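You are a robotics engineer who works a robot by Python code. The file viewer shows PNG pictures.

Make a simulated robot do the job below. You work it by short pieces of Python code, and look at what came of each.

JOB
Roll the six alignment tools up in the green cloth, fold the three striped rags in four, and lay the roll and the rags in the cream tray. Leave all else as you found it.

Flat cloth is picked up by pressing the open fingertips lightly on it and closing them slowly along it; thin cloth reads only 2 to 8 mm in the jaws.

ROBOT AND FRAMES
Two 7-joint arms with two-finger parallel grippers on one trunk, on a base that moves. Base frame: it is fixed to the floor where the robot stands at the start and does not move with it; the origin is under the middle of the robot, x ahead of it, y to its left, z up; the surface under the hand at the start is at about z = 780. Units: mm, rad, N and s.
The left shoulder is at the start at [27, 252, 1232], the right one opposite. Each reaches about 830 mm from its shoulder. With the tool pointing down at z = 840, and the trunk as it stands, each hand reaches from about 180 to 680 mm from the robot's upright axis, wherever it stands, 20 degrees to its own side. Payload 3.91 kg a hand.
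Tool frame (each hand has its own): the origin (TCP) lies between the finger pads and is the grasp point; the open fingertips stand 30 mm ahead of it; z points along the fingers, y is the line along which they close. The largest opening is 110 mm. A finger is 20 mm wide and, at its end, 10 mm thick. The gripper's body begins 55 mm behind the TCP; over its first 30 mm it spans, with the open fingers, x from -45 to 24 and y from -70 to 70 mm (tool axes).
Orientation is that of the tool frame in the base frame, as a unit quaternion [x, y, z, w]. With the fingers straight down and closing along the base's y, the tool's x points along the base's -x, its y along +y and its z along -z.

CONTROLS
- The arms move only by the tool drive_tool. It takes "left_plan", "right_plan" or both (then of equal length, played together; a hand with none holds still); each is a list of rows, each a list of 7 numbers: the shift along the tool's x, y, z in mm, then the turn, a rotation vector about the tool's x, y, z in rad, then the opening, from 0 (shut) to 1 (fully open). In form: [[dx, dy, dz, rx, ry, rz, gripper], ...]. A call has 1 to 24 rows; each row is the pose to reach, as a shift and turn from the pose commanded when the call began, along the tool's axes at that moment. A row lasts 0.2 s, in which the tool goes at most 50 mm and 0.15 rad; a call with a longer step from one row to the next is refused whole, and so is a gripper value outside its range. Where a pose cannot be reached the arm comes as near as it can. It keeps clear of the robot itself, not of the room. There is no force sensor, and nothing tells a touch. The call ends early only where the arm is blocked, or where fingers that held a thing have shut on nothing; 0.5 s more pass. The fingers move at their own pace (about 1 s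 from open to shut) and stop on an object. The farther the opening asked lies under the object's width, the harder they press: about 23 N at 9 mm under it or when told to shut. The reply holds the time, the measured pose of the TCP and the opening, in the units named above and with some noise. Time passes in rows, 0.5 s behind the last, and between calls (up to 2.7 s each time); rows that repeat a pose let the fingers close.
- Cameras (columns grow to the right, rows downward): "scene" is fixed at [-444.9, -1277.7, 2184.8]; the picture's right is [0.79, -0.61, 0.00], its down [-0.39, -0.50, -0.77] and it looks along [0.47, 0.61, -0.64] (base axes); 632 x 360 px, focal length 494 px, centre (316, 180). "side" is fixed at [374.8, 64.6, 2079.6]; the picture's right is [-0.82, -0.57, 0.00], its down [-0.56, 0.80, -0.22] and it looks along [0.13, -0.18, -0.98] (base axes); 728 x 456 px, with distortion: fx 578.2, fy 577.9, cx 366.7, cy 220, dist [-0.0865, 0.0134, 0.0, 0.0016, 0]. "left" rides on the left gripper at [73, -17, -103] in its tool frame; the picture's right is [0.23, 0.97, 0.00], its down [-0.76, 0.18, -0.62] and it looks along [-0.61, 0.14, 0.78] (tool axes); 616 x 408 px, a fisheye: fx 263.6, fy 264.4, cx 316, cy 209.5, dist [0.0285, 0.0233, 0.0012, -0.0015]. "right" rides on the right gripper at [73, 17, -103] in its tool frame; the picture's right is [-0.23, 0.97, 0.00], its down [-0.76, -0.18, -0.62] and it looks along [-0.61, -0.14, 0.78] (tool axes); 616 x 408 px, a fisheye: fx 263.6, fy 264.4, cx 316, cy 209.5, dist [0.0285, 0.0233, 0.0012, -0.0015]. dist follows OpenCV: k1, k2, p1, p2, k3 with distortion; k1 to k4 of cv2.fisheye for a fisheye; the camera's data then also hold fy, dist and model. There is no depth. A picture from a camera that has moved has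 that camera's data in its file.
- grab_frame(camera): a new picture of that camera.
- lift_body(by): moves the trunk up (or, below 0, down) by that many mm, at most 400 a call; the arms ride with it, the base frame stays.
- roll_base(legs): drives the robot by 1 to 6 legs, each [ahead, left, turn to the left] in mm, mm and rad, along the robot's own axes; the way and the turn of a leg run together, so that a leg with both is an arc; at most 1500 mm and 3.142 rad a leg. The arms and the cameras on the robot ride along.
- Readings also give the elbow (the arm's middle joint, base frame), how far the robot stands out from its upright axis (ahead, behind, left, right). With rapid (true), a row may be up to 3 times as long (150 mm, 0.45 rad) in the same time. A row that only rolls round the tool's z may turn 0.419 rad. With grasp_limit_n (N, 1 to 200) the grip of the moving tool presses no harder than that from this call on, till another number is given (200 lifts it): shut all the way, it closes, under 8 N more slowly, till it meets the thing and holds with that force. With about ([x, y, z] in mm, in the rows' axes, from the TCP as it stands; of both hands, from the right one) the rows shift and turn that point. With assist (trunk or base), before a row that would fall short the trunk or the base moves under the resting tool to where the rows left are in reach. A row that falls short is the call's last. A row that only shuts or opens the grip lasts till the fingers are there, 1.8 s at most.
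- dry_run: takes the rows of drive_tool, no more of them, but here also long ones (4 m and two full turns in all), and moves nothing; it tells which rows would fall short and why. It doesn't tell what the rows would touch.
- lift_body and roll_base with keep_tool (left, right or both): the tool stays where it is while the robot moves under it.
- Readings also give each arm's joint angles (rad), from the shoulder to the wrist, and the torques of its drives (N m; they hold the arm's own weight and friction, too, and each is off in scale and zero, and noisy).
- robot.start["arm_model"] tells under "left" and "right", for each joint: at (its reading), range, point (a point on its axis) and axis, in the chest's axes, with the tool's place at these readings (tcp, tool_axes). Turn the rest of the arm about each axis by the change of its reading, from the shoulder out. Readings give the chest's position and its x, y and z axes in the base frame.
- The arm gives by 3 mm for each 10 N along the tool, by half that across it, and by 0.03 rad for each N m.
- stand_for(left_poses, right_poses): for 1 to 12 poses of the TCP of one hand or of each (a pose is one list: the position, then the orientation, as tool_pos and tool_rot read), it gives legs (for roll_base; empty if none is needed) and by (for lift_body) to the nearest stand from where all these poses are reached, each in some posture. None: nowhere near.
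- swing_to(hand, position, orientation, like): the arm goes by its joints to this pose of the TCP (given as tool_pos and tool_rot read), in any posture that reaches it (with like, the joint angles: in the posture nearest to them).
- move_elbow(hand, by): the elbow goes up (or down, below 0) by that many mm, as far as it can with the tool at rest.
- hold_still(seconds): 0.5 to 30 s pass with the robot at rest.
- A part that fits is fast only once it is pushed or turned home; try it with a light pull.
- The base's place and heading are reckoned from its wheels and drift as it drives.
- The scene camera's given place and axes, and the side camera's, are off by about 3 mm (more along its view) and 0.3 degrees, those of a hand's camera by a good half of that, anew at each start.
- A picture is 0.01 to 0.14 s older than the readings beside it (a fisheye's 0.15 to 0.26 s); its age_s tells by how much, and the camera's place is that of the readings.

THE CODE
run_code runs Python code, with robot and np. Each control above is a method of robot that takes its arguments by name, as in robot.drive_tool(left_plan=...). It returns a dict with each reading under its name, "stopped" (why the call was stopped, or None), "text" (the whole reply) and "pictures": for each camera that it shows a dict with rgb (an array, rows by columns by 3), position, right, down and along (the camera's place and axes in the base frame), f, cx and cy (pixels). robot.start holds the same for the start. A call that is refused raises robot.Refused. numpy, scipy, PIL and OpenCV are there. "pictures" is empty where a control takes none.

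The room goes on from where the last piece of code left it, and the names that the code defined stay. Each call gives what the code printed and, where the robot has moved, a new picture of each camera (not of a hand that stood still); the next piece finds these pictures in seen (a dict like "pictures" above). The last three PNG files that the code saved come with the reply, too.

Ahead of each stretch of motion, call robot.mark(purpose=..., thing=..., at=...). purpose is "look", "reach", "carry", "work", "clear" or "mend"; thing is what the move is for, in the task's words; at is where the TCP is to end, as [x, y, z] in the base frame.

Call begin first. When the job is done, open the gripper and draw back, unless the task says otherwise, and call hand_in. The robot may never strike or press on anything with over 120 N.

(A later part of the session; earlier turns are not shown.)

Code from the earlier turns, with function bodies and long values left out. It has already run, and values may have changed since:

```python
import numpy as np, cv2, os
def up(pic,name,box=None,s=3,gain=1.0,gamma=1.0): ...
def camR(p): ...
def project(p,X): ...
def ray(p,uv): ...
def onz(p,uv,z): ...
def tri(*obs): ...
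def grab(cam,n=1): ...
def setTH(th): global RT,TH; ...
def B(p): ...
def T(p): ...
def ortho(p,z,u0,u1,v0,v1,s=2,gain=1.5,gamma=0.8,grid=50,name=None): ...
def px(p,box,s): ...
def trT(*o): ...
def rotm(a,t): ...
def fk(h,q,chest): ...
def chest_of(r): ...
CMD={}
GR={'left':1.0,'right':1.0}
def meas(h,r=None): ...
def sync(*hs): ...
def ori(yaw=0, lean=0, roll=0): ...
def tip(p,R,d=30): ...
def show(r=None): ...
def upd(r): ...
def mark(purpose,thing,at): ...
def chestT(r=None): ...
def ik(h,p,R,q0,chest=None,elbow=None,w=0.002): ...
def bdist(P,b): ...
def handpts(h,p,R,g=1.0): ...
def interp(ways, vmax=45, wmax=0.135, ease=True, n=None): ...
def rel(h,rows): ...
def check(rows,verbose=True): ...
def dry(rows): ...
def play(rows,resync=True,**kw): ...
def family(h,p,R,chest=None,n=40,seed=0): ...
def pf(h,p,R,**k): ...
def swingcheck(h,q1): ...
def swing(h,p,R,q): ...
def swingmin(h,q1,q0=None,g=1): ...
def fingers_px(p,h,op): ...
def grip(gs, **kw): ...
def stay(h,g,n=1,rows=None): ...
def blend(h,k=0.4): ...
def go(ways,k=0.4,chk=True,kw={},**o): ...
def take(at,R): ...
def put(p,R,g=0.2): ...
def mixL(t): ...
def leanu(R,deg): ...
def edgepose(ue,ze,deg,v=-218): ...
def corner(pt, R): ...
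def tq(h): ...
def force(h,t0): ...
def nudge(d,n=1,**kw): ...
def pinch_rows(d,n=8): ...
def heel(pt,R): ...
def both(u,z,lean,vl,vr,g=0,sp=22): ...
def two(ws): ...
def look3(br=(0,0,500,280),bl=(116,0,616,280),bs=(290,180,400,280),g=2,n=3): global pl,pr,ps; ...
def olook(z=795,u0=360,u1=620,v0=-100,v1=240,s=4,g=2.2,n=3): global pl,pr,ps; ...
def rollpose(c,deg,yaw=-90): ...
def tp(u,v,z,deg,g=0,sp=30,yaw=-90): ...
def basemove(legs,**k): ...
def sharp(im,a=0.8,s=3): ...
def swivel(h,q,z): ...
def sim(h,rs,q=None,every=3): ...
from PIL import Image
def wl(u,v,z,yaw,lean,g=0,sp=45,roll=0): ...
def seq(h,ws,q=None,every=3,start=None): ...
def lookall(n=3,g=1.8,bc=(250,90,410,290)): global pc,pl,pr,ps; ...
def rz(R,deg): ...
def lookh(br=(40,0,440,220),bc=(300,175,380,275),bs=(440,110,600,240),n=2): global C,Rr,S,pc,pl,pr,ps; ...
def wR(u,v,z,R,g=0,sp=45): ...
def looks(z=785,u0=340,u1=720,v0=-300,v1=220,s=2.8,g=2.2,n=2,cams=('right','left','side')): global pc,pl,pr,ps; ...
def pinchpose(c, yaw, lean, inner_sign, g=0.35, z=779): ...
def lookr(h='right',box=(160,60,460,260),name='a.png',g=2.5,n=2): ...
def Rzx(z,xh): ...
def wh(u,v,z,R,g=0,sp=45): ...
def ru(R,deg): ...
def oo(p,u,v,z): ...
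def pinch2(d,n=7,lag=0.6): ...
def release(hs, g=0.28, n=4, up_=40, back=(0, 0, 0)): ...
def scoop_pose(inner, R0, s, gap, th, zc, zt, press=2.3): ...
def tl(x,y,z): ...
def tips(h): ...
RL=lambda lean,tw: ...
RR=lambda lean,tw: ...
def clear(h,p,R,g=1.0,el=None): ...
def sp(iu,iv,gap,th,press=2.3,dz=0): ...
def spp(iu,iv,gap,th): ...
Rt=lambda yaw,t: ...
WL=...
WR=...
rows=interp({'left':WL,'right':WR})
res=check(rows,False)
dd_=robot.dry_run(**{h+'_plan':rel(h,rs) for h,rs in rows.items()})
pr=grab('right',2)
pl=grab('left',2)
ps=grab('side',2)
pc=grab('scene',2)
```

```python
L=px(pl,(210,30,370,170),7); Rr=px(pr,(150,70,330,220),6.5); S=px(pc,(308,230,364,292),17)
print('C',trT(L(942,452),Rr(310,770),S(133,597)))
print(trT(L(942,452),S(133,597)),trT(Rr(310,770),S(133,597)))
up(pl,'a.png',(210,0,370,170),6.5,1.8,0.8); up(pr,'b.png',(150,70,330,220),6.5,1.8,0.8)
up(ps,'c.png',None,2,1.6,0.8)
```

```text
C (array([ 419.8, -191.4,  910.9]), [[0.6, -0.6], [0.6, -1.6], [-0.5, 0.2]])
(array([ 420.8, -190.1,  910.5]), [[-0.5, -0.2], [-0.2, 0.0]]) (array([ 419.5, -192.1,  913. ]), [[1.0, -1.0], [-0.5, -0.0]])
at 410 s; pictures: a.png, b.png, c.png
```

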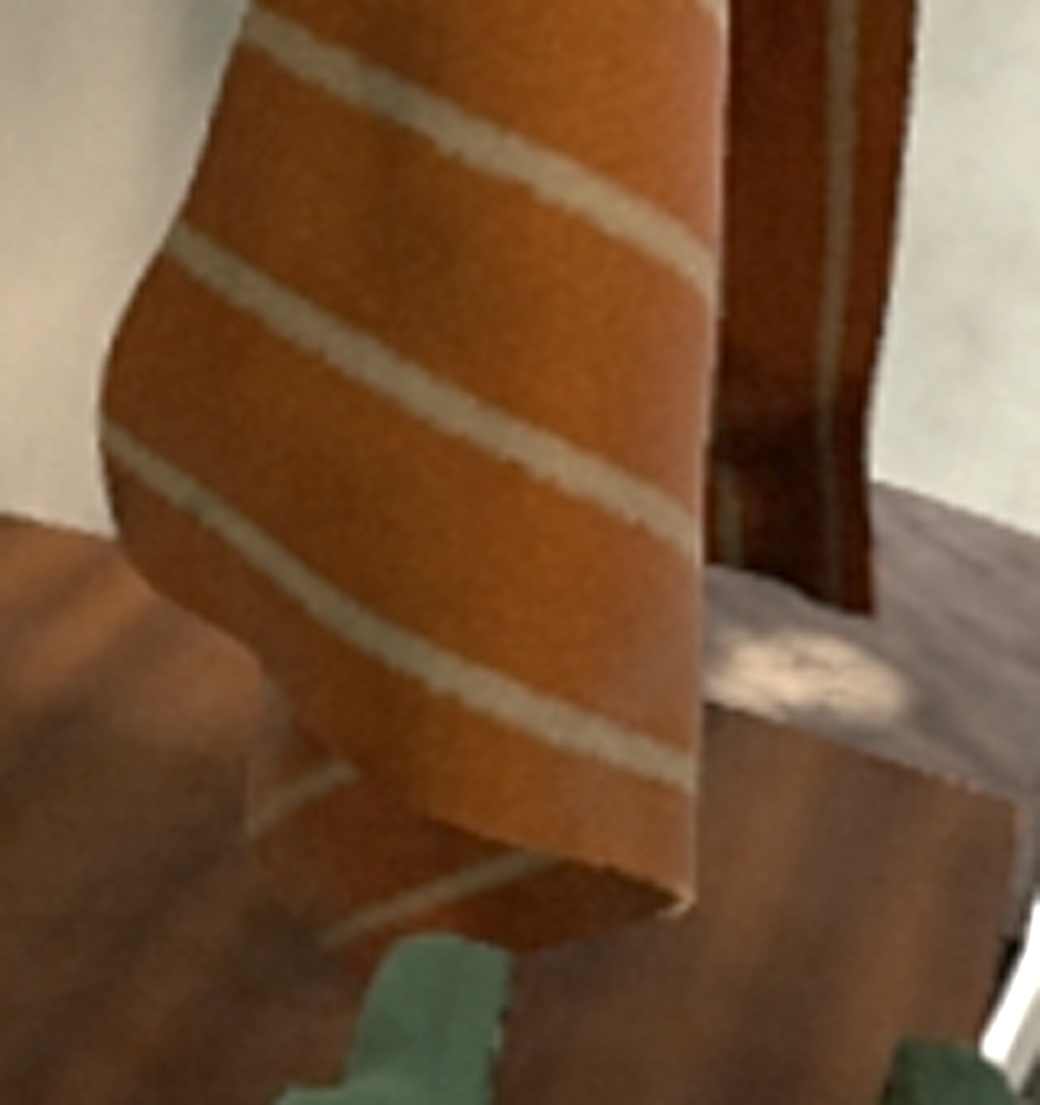

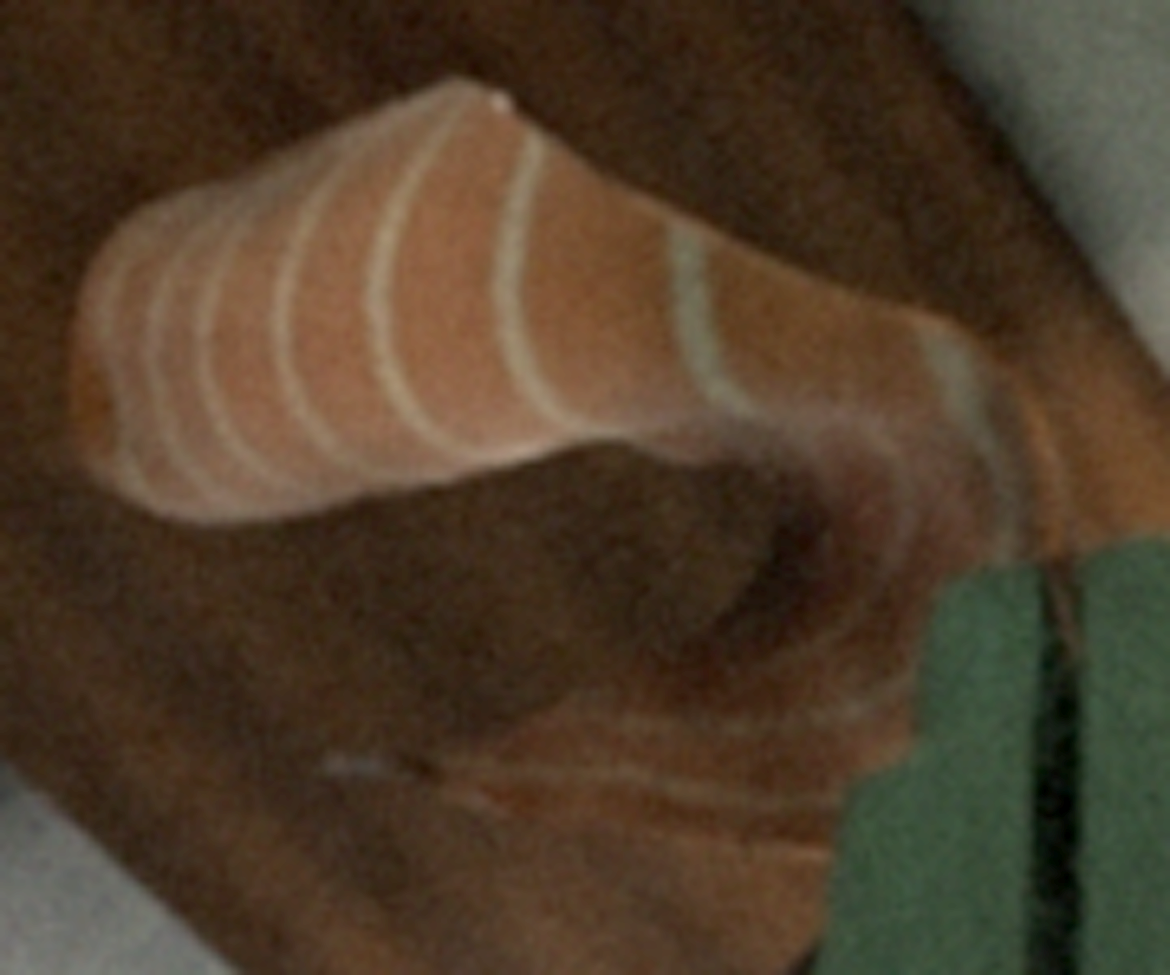

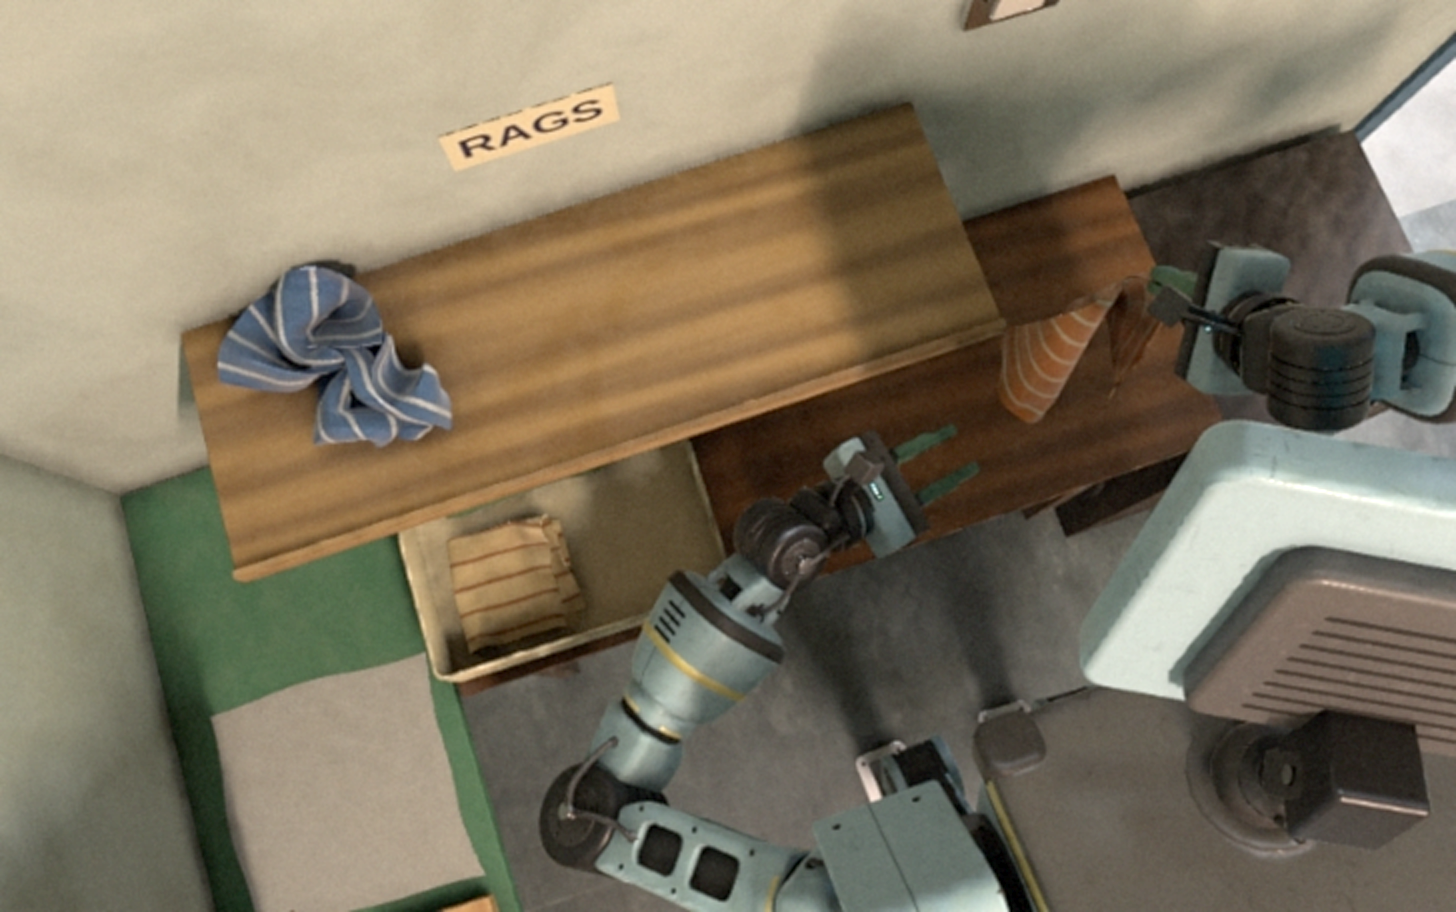

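```python
def overlay(pic,box,s,rays,name,gain=1.8,gamma=0.8,zs=range(800,1000,20)):
    im=pic['rgb'][box[1]:box[3],box[0]:box[2]]
    im=cv2.resize(im,None,fx=s,fy=s,interpolation=cv2.INTER_CUBIC); im=(np.clip(im/255.*gain,0,1)**gamma*255).astype(np.uint8).copy()
    cols=[(0,255,0),(0,255,255),(255,255,0),(255,0,255),(255,255,255)]
    for k,(p,uv) in enumerate(rays):
        for z in zs:
            X=onz(p,uv,z); q=project(pic,X)[0]; x=(q[0]-box[0]+.5)*s; y=(q[1]-box[1]+.5)*s
            cv2.circle(im,(int(x),int(y)),2,cols[k%5],-1); cv2.putText(im,str(z),(int(x)+3,int(y)),0,0.35,cols[k%5],1)
    Image.fromarray(im).save(name)
rs_=[S(133,597),S(178,645),S(285,745)]
overlay(pr,(150,70,330,220),6.5,rs_,'a.png',zs=range(850,950,10))
overlay(ps,(480,120,620,230),9,rs_,'b.png',zs=range(850,950,10))
up(pc,'c.png',(308,230,364,292),17,1.6,0.8)
for r_ in rs_: print([T(onz(*r_,z)).round() for z in (880,890,900,910)])
```

```text
[array([ 422., -164.,  880.]), array([ 422., -172.,  890.]), array([ 422., -181.,  900.]), array([ 421., -190.,  910.])]
[array([ 431., -176.,  880.]), array([ 430., -185.,  890.]), array([ 430., -193.,  900.]), array([ 430., -202.,  910.])]
[array([ 451., -202.,  880.]), array([ 451., -211.,  890.]), array([ 451., -219.,  900.]), array([ 450., -227.,  910.])]
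at 410 s; pictures: a.png, b.png, c.png
```

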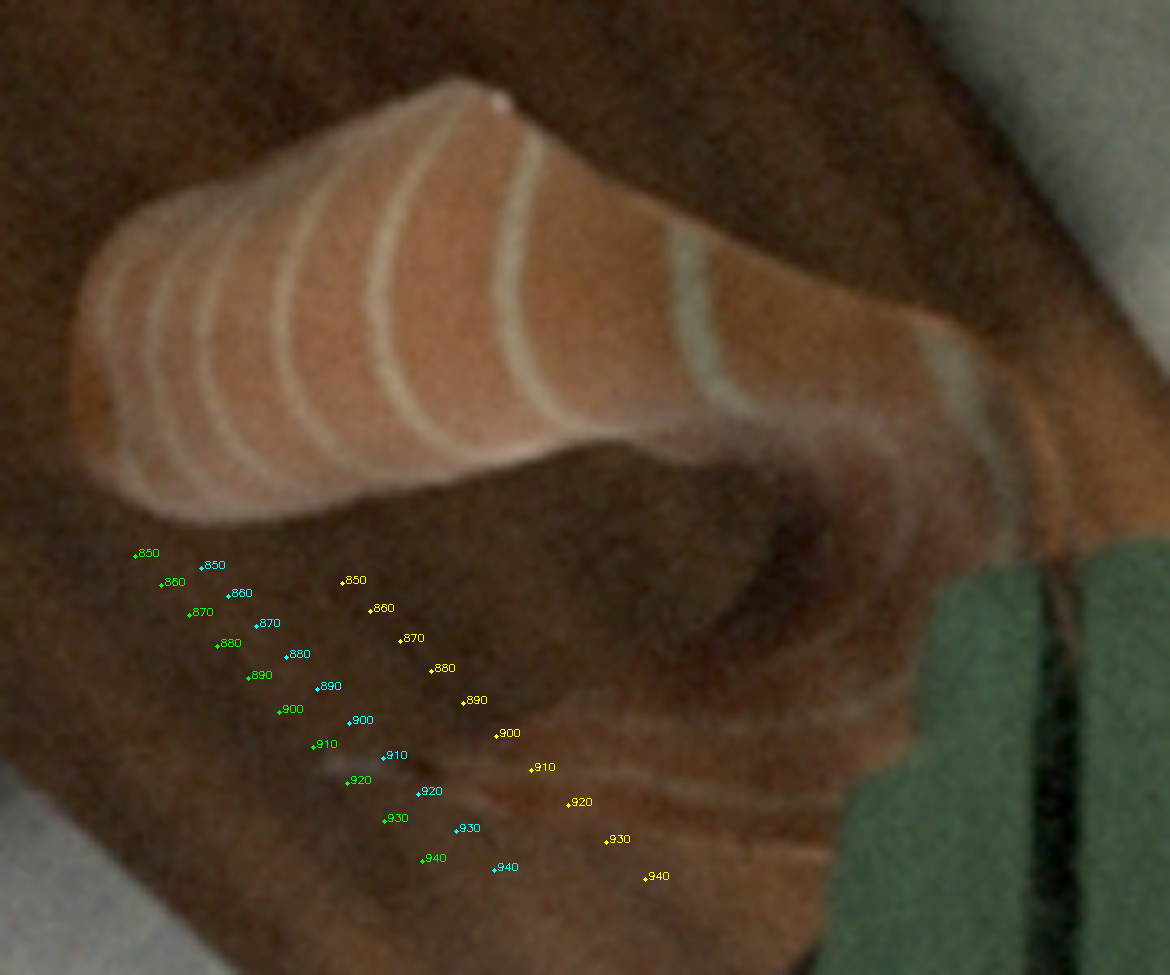

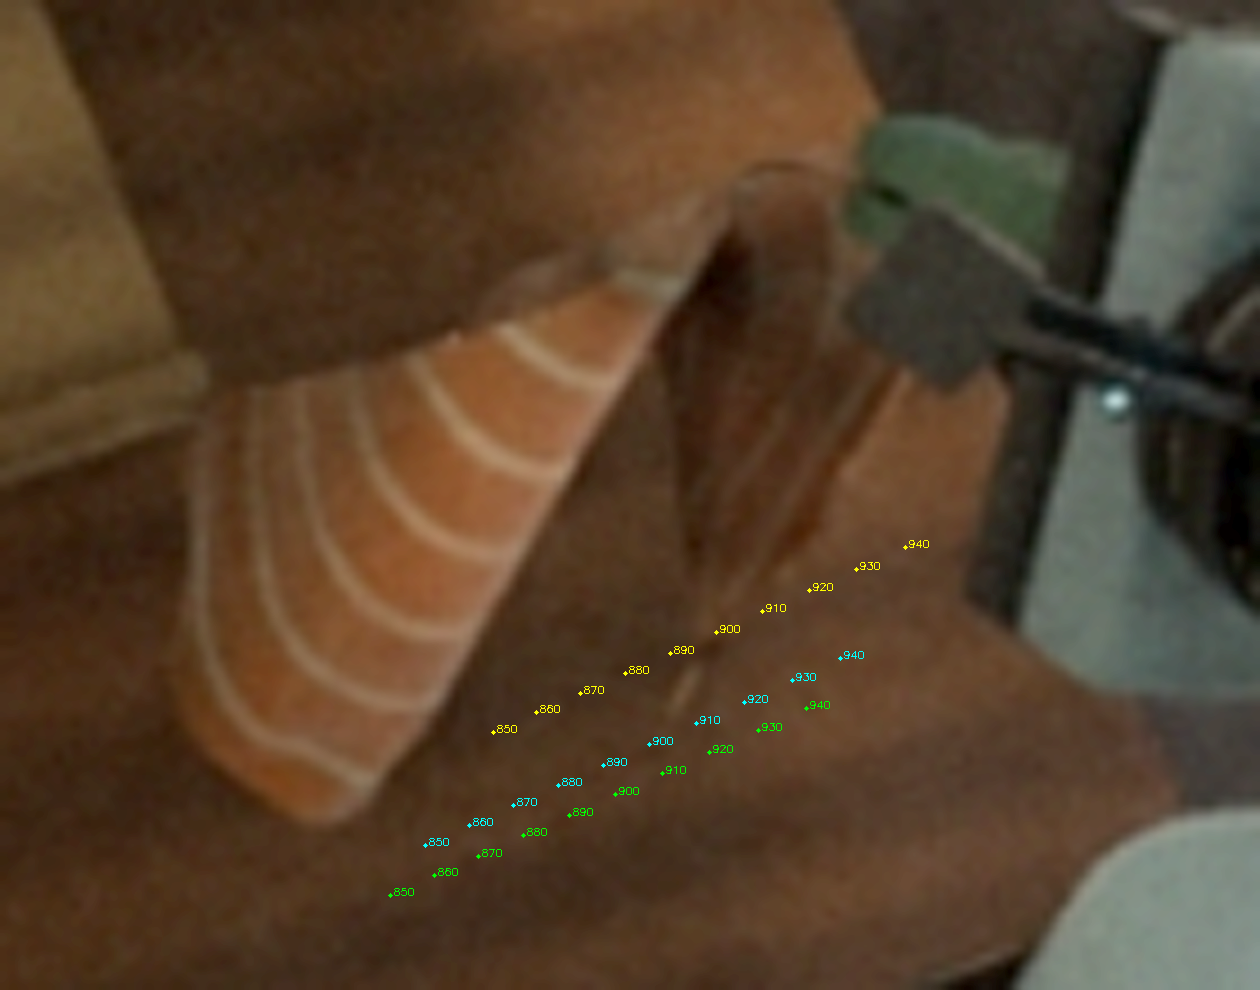

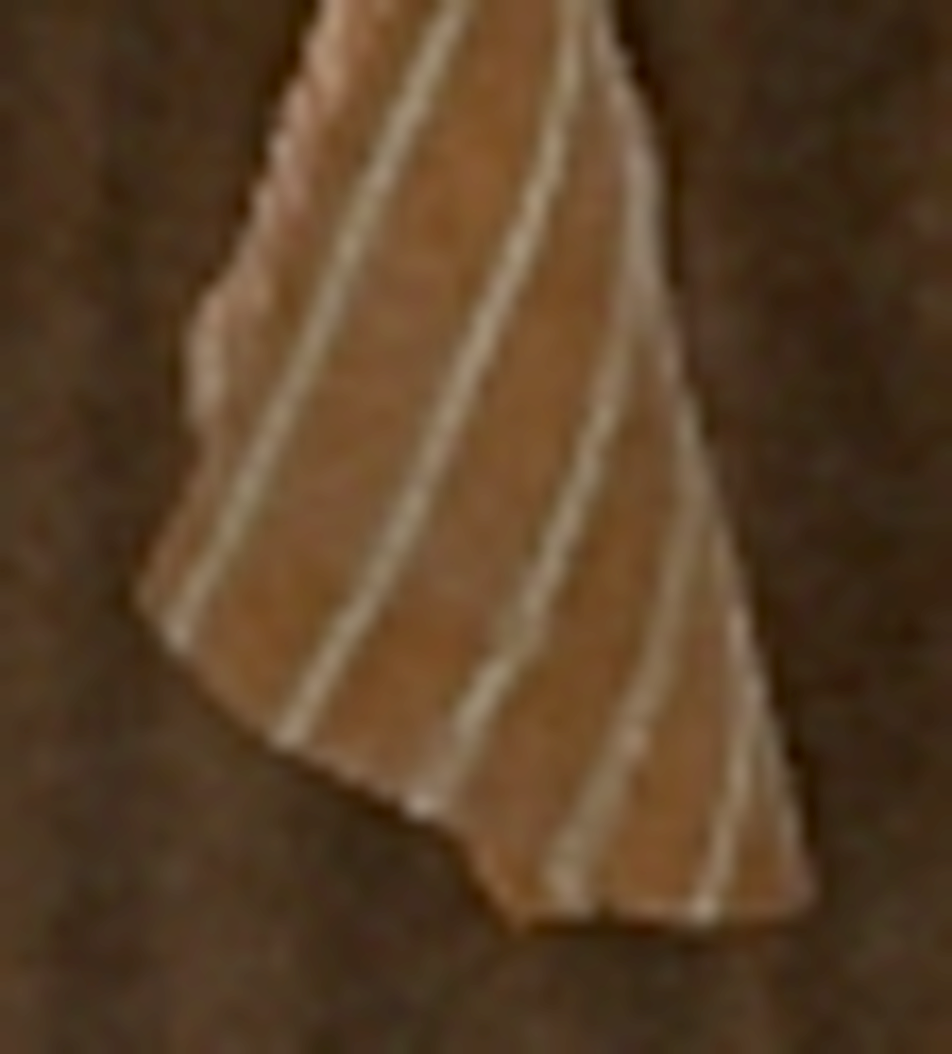

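```python
sync()
R0=CMD['right'][1]; t0=tips('right'); print(t0.round())
Rz=lambda d: rotm([0,0,1],np.radians(d))
R1=Rz(-46)@R0
for tp in [(482,-188,1142),(500,-205,1142)]:
    rows=interp({'right':[wR(*tp,R1,0,25)]},wmax=0.09); check(rows)
for tp,yaw in [((440,-100,925),-80),((450,-170,922),-80),((460,-180,922),-76)]:
    rows=interp({'left':[wR(*tp,ori(yaw,76),0.3)]}); check(rows)
print(GR)
```

```text
[ 480. -189. 1143.]
right 10 rows ikerr 0.0 {} q [ 2.45  0.38 -1.62  1.91 -1.64  1.99  0.99] el [ 342. -394. 1309.]
right 10 rows ikerr 0.0 {} q [ 2.42  0.42 -1.61  1.88 -1.7   1.99  0.92] el [ 342. -407. 1299.]
left 2 rows ikerr 0.0 {'trayR': 39, 'trayF': 39} q [ 0.98  0.56 -0.94  1.97 -1.7   0.6  -0.65] el [230. 361. 926.]
left 5 rows ikerr 0.0 {'trayR': 41, 'trayF': 41} q [ 1.03  0.36 -1.    1.84 -1.87  0.6  -0.54] el [256. 299. 914.]
left 5 rows ikerr 0.0 {'trayR': 41, 'trayF': 41} q [ 1.    0.31 -0.97  1.83 -2.03  0.6  -0.42] el [250. 283. 905.]
{'left': 0.3, 'right': 0.0}
at 410 s; pictures: none, as the robot has not moved
```

```python
R1=leanu(Rz(-46)@leanu(ori(70,0),31),4)
rows=interp({'right':[wR(492,-200,1143,R1,0,25)],'left':[wR(432,-45,932,ori(-80,76),0.26)]},wmax=0.085)
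res=check(rows); r=dry(rows)
assert 'every row' in r['text'] and all(v>=10 for h in res for k,v in res[h].items() if k!='tips')
mark('work','orange rag: turn it so that the next corner faces the left hand',rows['right'][-1][0])
play(rows)
robot.hold_still(seconds=2.0)
pr=grab('right',1); pl=grab('left',1); ps=grab('side',1); pc=grab('scene',1)
up(pl,'a.png',None,2,1.6,0.8); up(pr,'b.png',None,2,1.6,0.8); up(pc,'c.png',(280,190,400,320),8,1.5,0.8)
```

```text
right 11 rows ikerr 0.0 {} q [ 2.37  0.46 -1.52  1.91 -1.68  1.99  0.93] el [ 343. -419. 1285.]
left 11 rows ikerr 0.0 {'trayR': 50, 'trayF': 50} q [ 0.93  0.71 -0.87  2.04 -1.52  0.61 -0.77] el [206. 406. 943.]
every row is in reach
right at [ 479.  -189.3 1167.6] err [-0.5 -0.4 -0.3] ang 0.008 open 1.9 el [ 322. -417. 1329.]
left at [427.9 -16.1 939.2] err [ 0.9  0.3 -0.1] ang 0.007 open 29.7 el [207. 406. 944.]
at 415 s; pictures: scene, right, left, side, a.png, b.png, c.png
```

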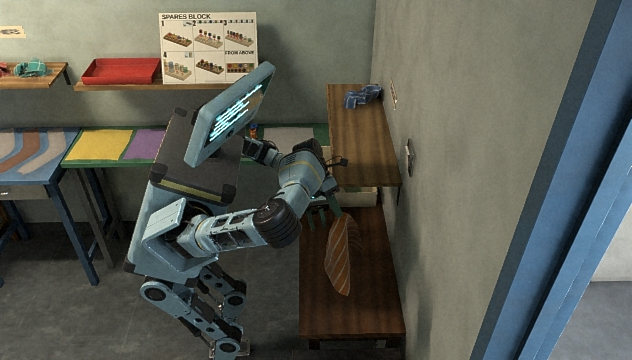

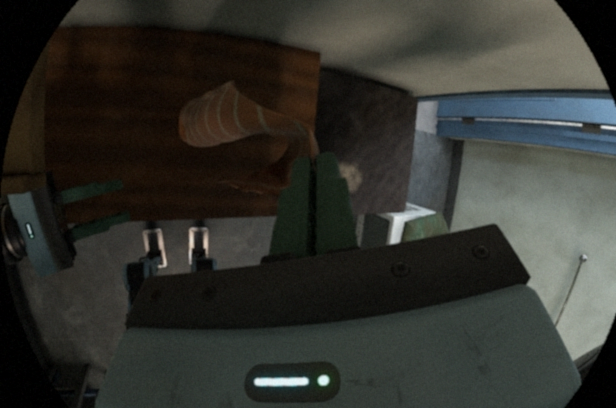

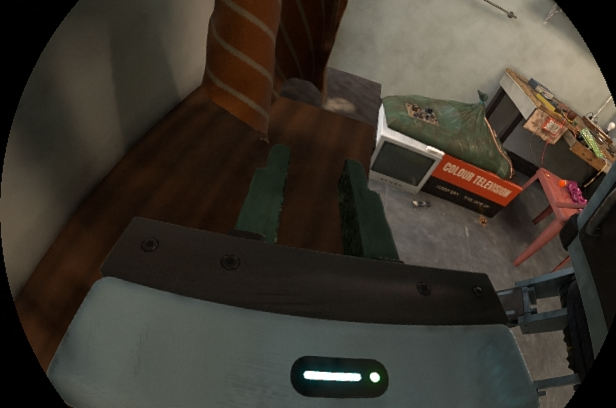

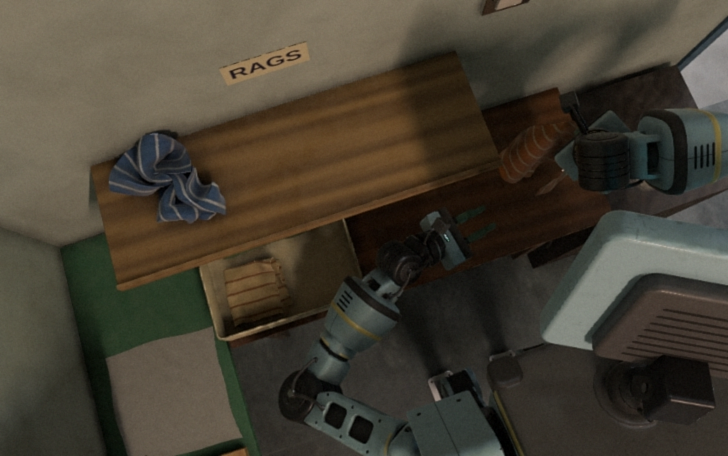

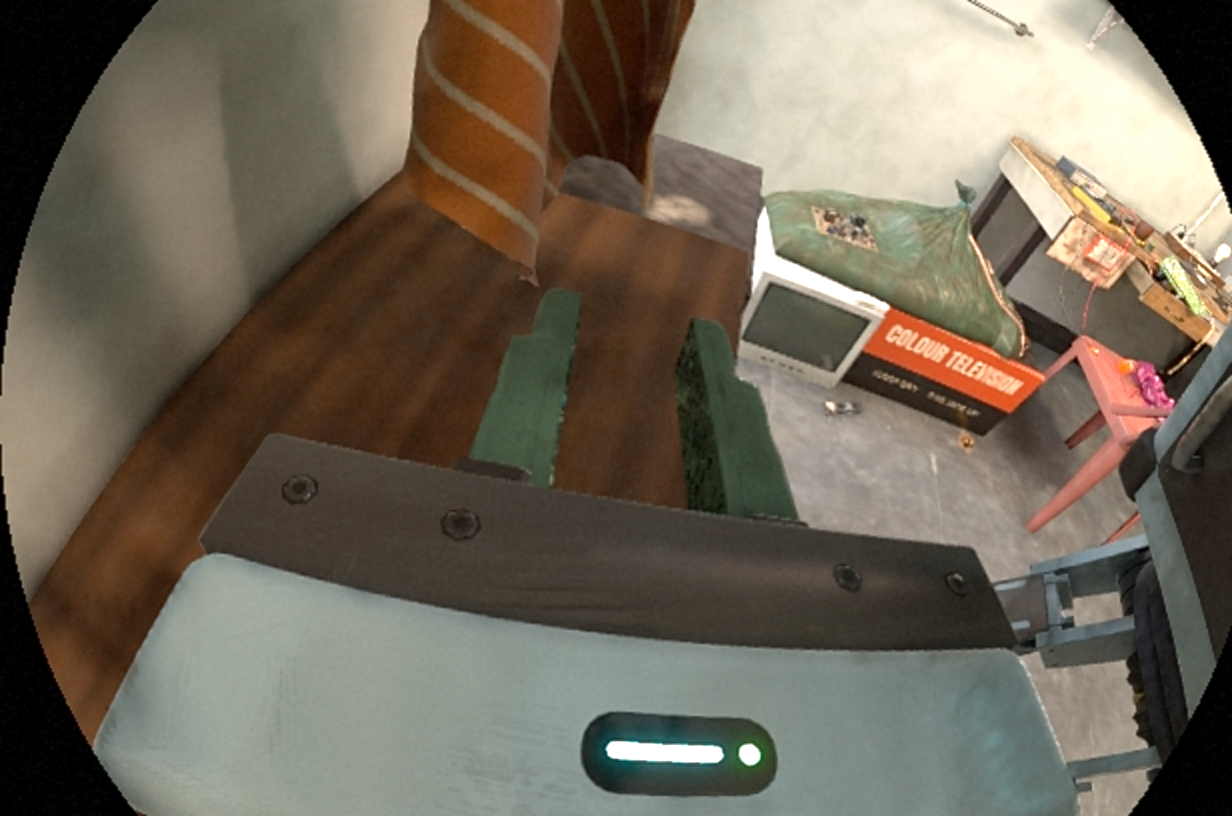

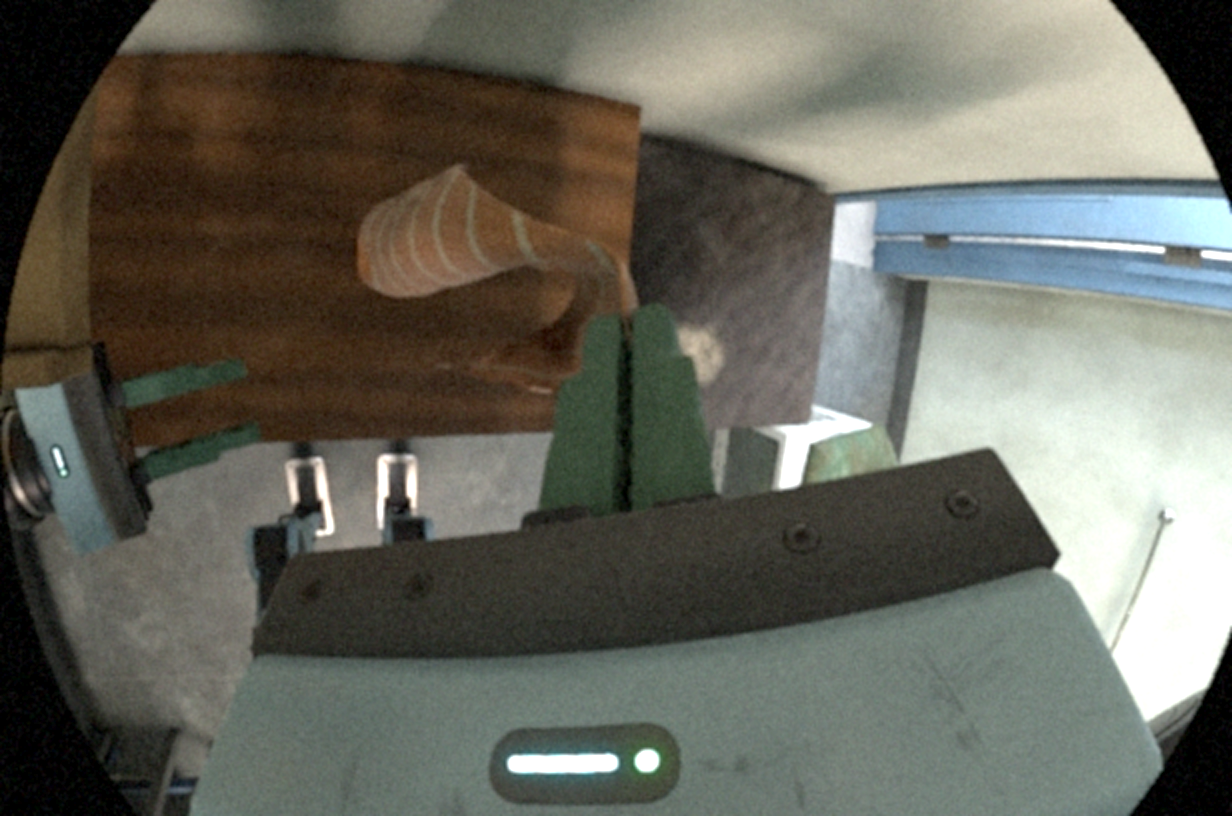

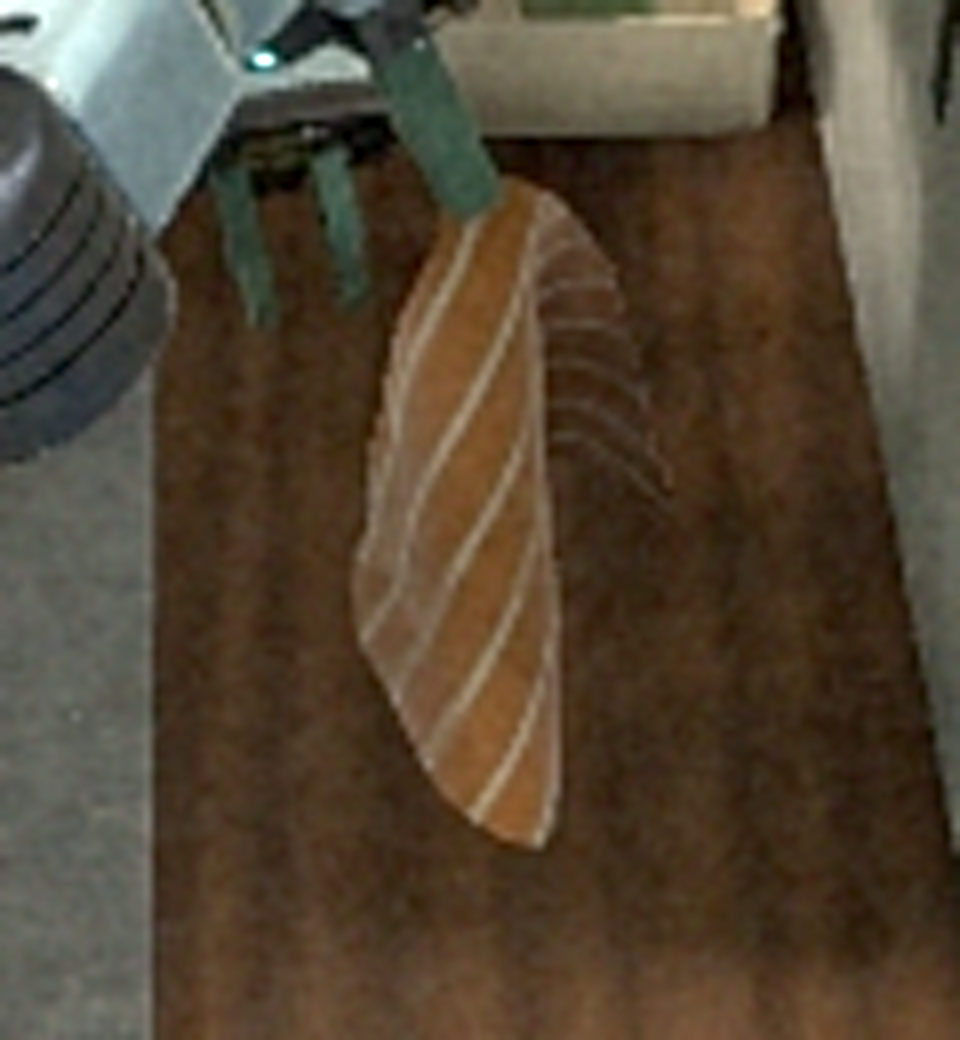

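```python
pr=grab('right',2); pl=grab('left',2); ps=grab('side',2); pc=grab('scene',2)
up(pl,'a.png',(270,0,370,125),8,2.2,0.8); up(pr,'b.png',(200,150,310,215),10,2.6,0.8); up(ps,'c.png',(520,150,580,210),16,2.2,0.8)
```

```text
at 415 s; pictures: a.png, b.png, c.png
```

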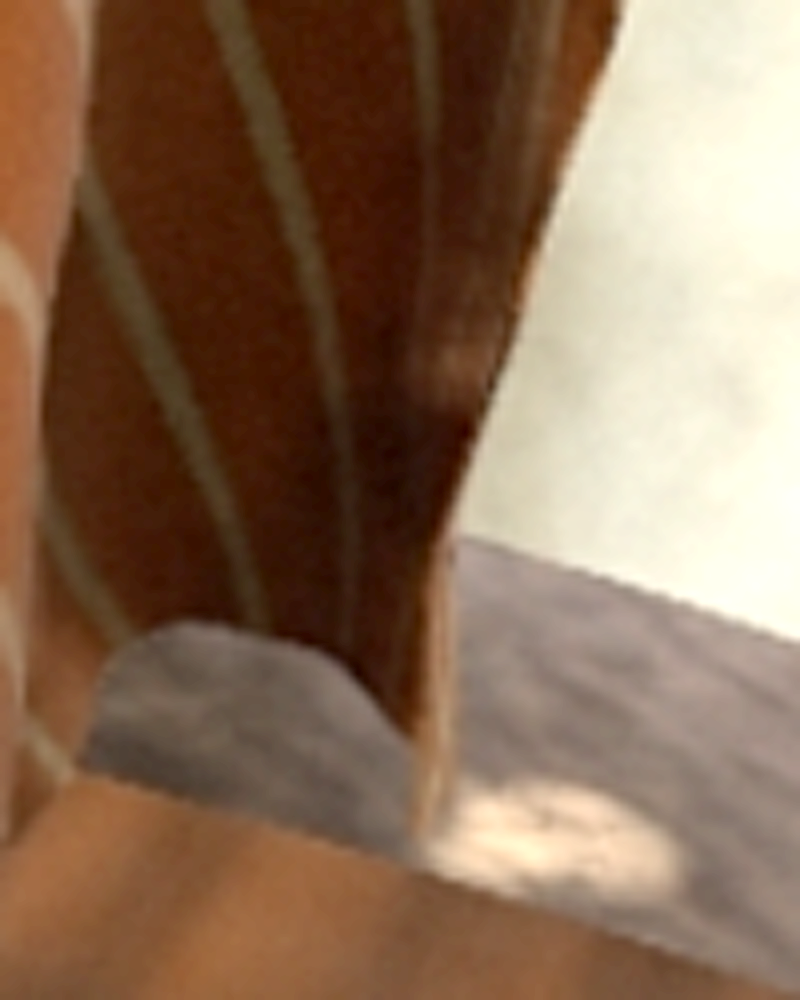

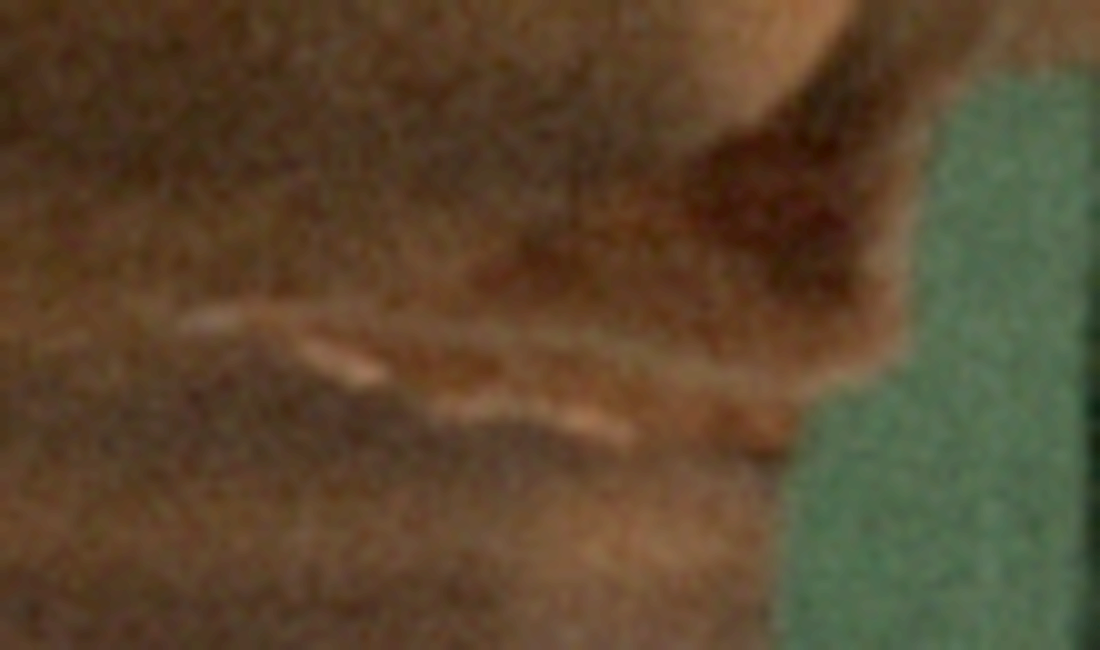

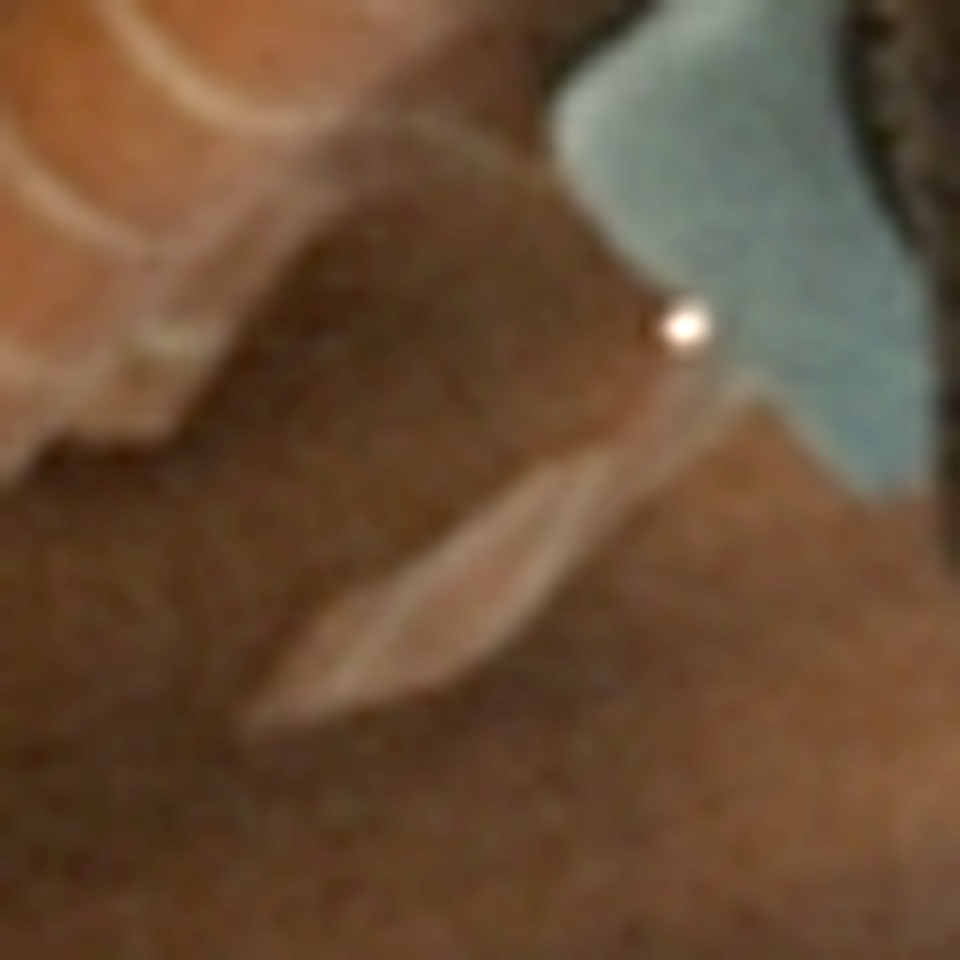

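```python
L=px(pl,(270,0,370,125),8); Rr=px(pr,(200,150,310,215),10); Sd=px(ps,(520,150,580,210),16); S=px(pc,(280,190,400,320),8)
print(trT(L(425,850),Rr(172,328),Sd(240,727)))
print(trT(L(425,850),Sd(240,727)),trT(L(425,850),Rr(172,328)))
print('edge pt',trT(L(440,545),Rr(370,378)))
X=trT(L(425,850),Rr(172,328),Sd(240,727))[0]
print((project(pc,B(X))[0]-[280,190]+.5)*8)
for z in (880,890,900,910): print(z,T(onz(*S(365,640),z)).round(),T(onz(*S(397,700),z)).round(),T(onz(*S(428,768),z)).round())
```

```text
(array([ 449.6, -163.3,  905.6]), [[-1.2, -2.0], [-1.4, -3.1], [1.5, 2.5]])
(array([ 451.7, -162. ,  905.4]), [[-3.6, -1.8], [0.6, 1.8]]) (array([ 446.4, -165.2,  903.3]), [[1.7, 0.1], [-0.2, -1.2]])
edge pt (array([ 450.8, -187.1,  935.6]), [[7.9, 0.3], [-1.1, -5.8]])
[352.19608079 559.76328591]
880 [ 455. -186.  880.] [ 467. -219.  880.] [ 479. -254.  880.]
890 [ 455. -194.  890.] [ 467. -227.  890.] [ 478. -262.  890.]
900 [ 454. -203.  900.] [ 466. -235.  900.] [ 478. -270.  900.]
910 [ 454. -211.  910.] [ 466. -243.  910.] [ 477. -278.  910.]
at 415 s; pictures: none, as the robot has not moved
```

```python
for uv in [(205,148),(182,130),(185,108)]: print([T(onz(pr,uv,z)).round() for z in (880,910,940)])
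RL=ori(-79,77); d=RL[:,2]
tg=np.array([454,-189,907.])
rows=interp({'left':[wR(*(tg-55*d),RL,0.26,35),wR(*tg,RL,0.26,16)]})
res=check(rows); r=dry(rows)
assert 'every row' in r['text'] and all(v>=10 for h in res for k,v in res[h].items() if k!='tips')
mark('reach','orange rag: second corner',rows['left'][-1][0])
play(rows)
pr=grab('right',1); pl=grab('left',1); ps=grab('side',1); pc=grab('scene',1)
up(pl,'a.png',(200,40,440,260),5,2.0,0.8); up(pr,'b.png',(130,70,330,230),6,2.2,0.8); up(ps,'c.png',(480,120,600,230),9,2,0.8)
```

```text
[array([ 492., -149.,  880.]), array([ 492., -148.,  910.]), array([ 493., -146.,  940.])]
[array([ 517., -115.,  880.]), array([ 516., -116.,  910.]), array([ 515., -117.,  940.])]
[array([ 548., -117.,  880.]), array([ 545., -119.,  910.]), array([ 541., -120.,  940.])]
left 8 rows ikerr 0.0 {'trayR': 36, 'trayF': 36} q [ 1.01  0.3  -1.02  1.77 -1.88  0.55 -0.58] el [252. 280. 906.]
every row is in reach
left at [ 447.6 -160.8  914.4] err [-0.8 -0.5  0.7] ang 0.005 open 29.7 el [253. 281. 908.]
at 417 s; pictures: scene, left, side, a.png, b.png, c.png
```

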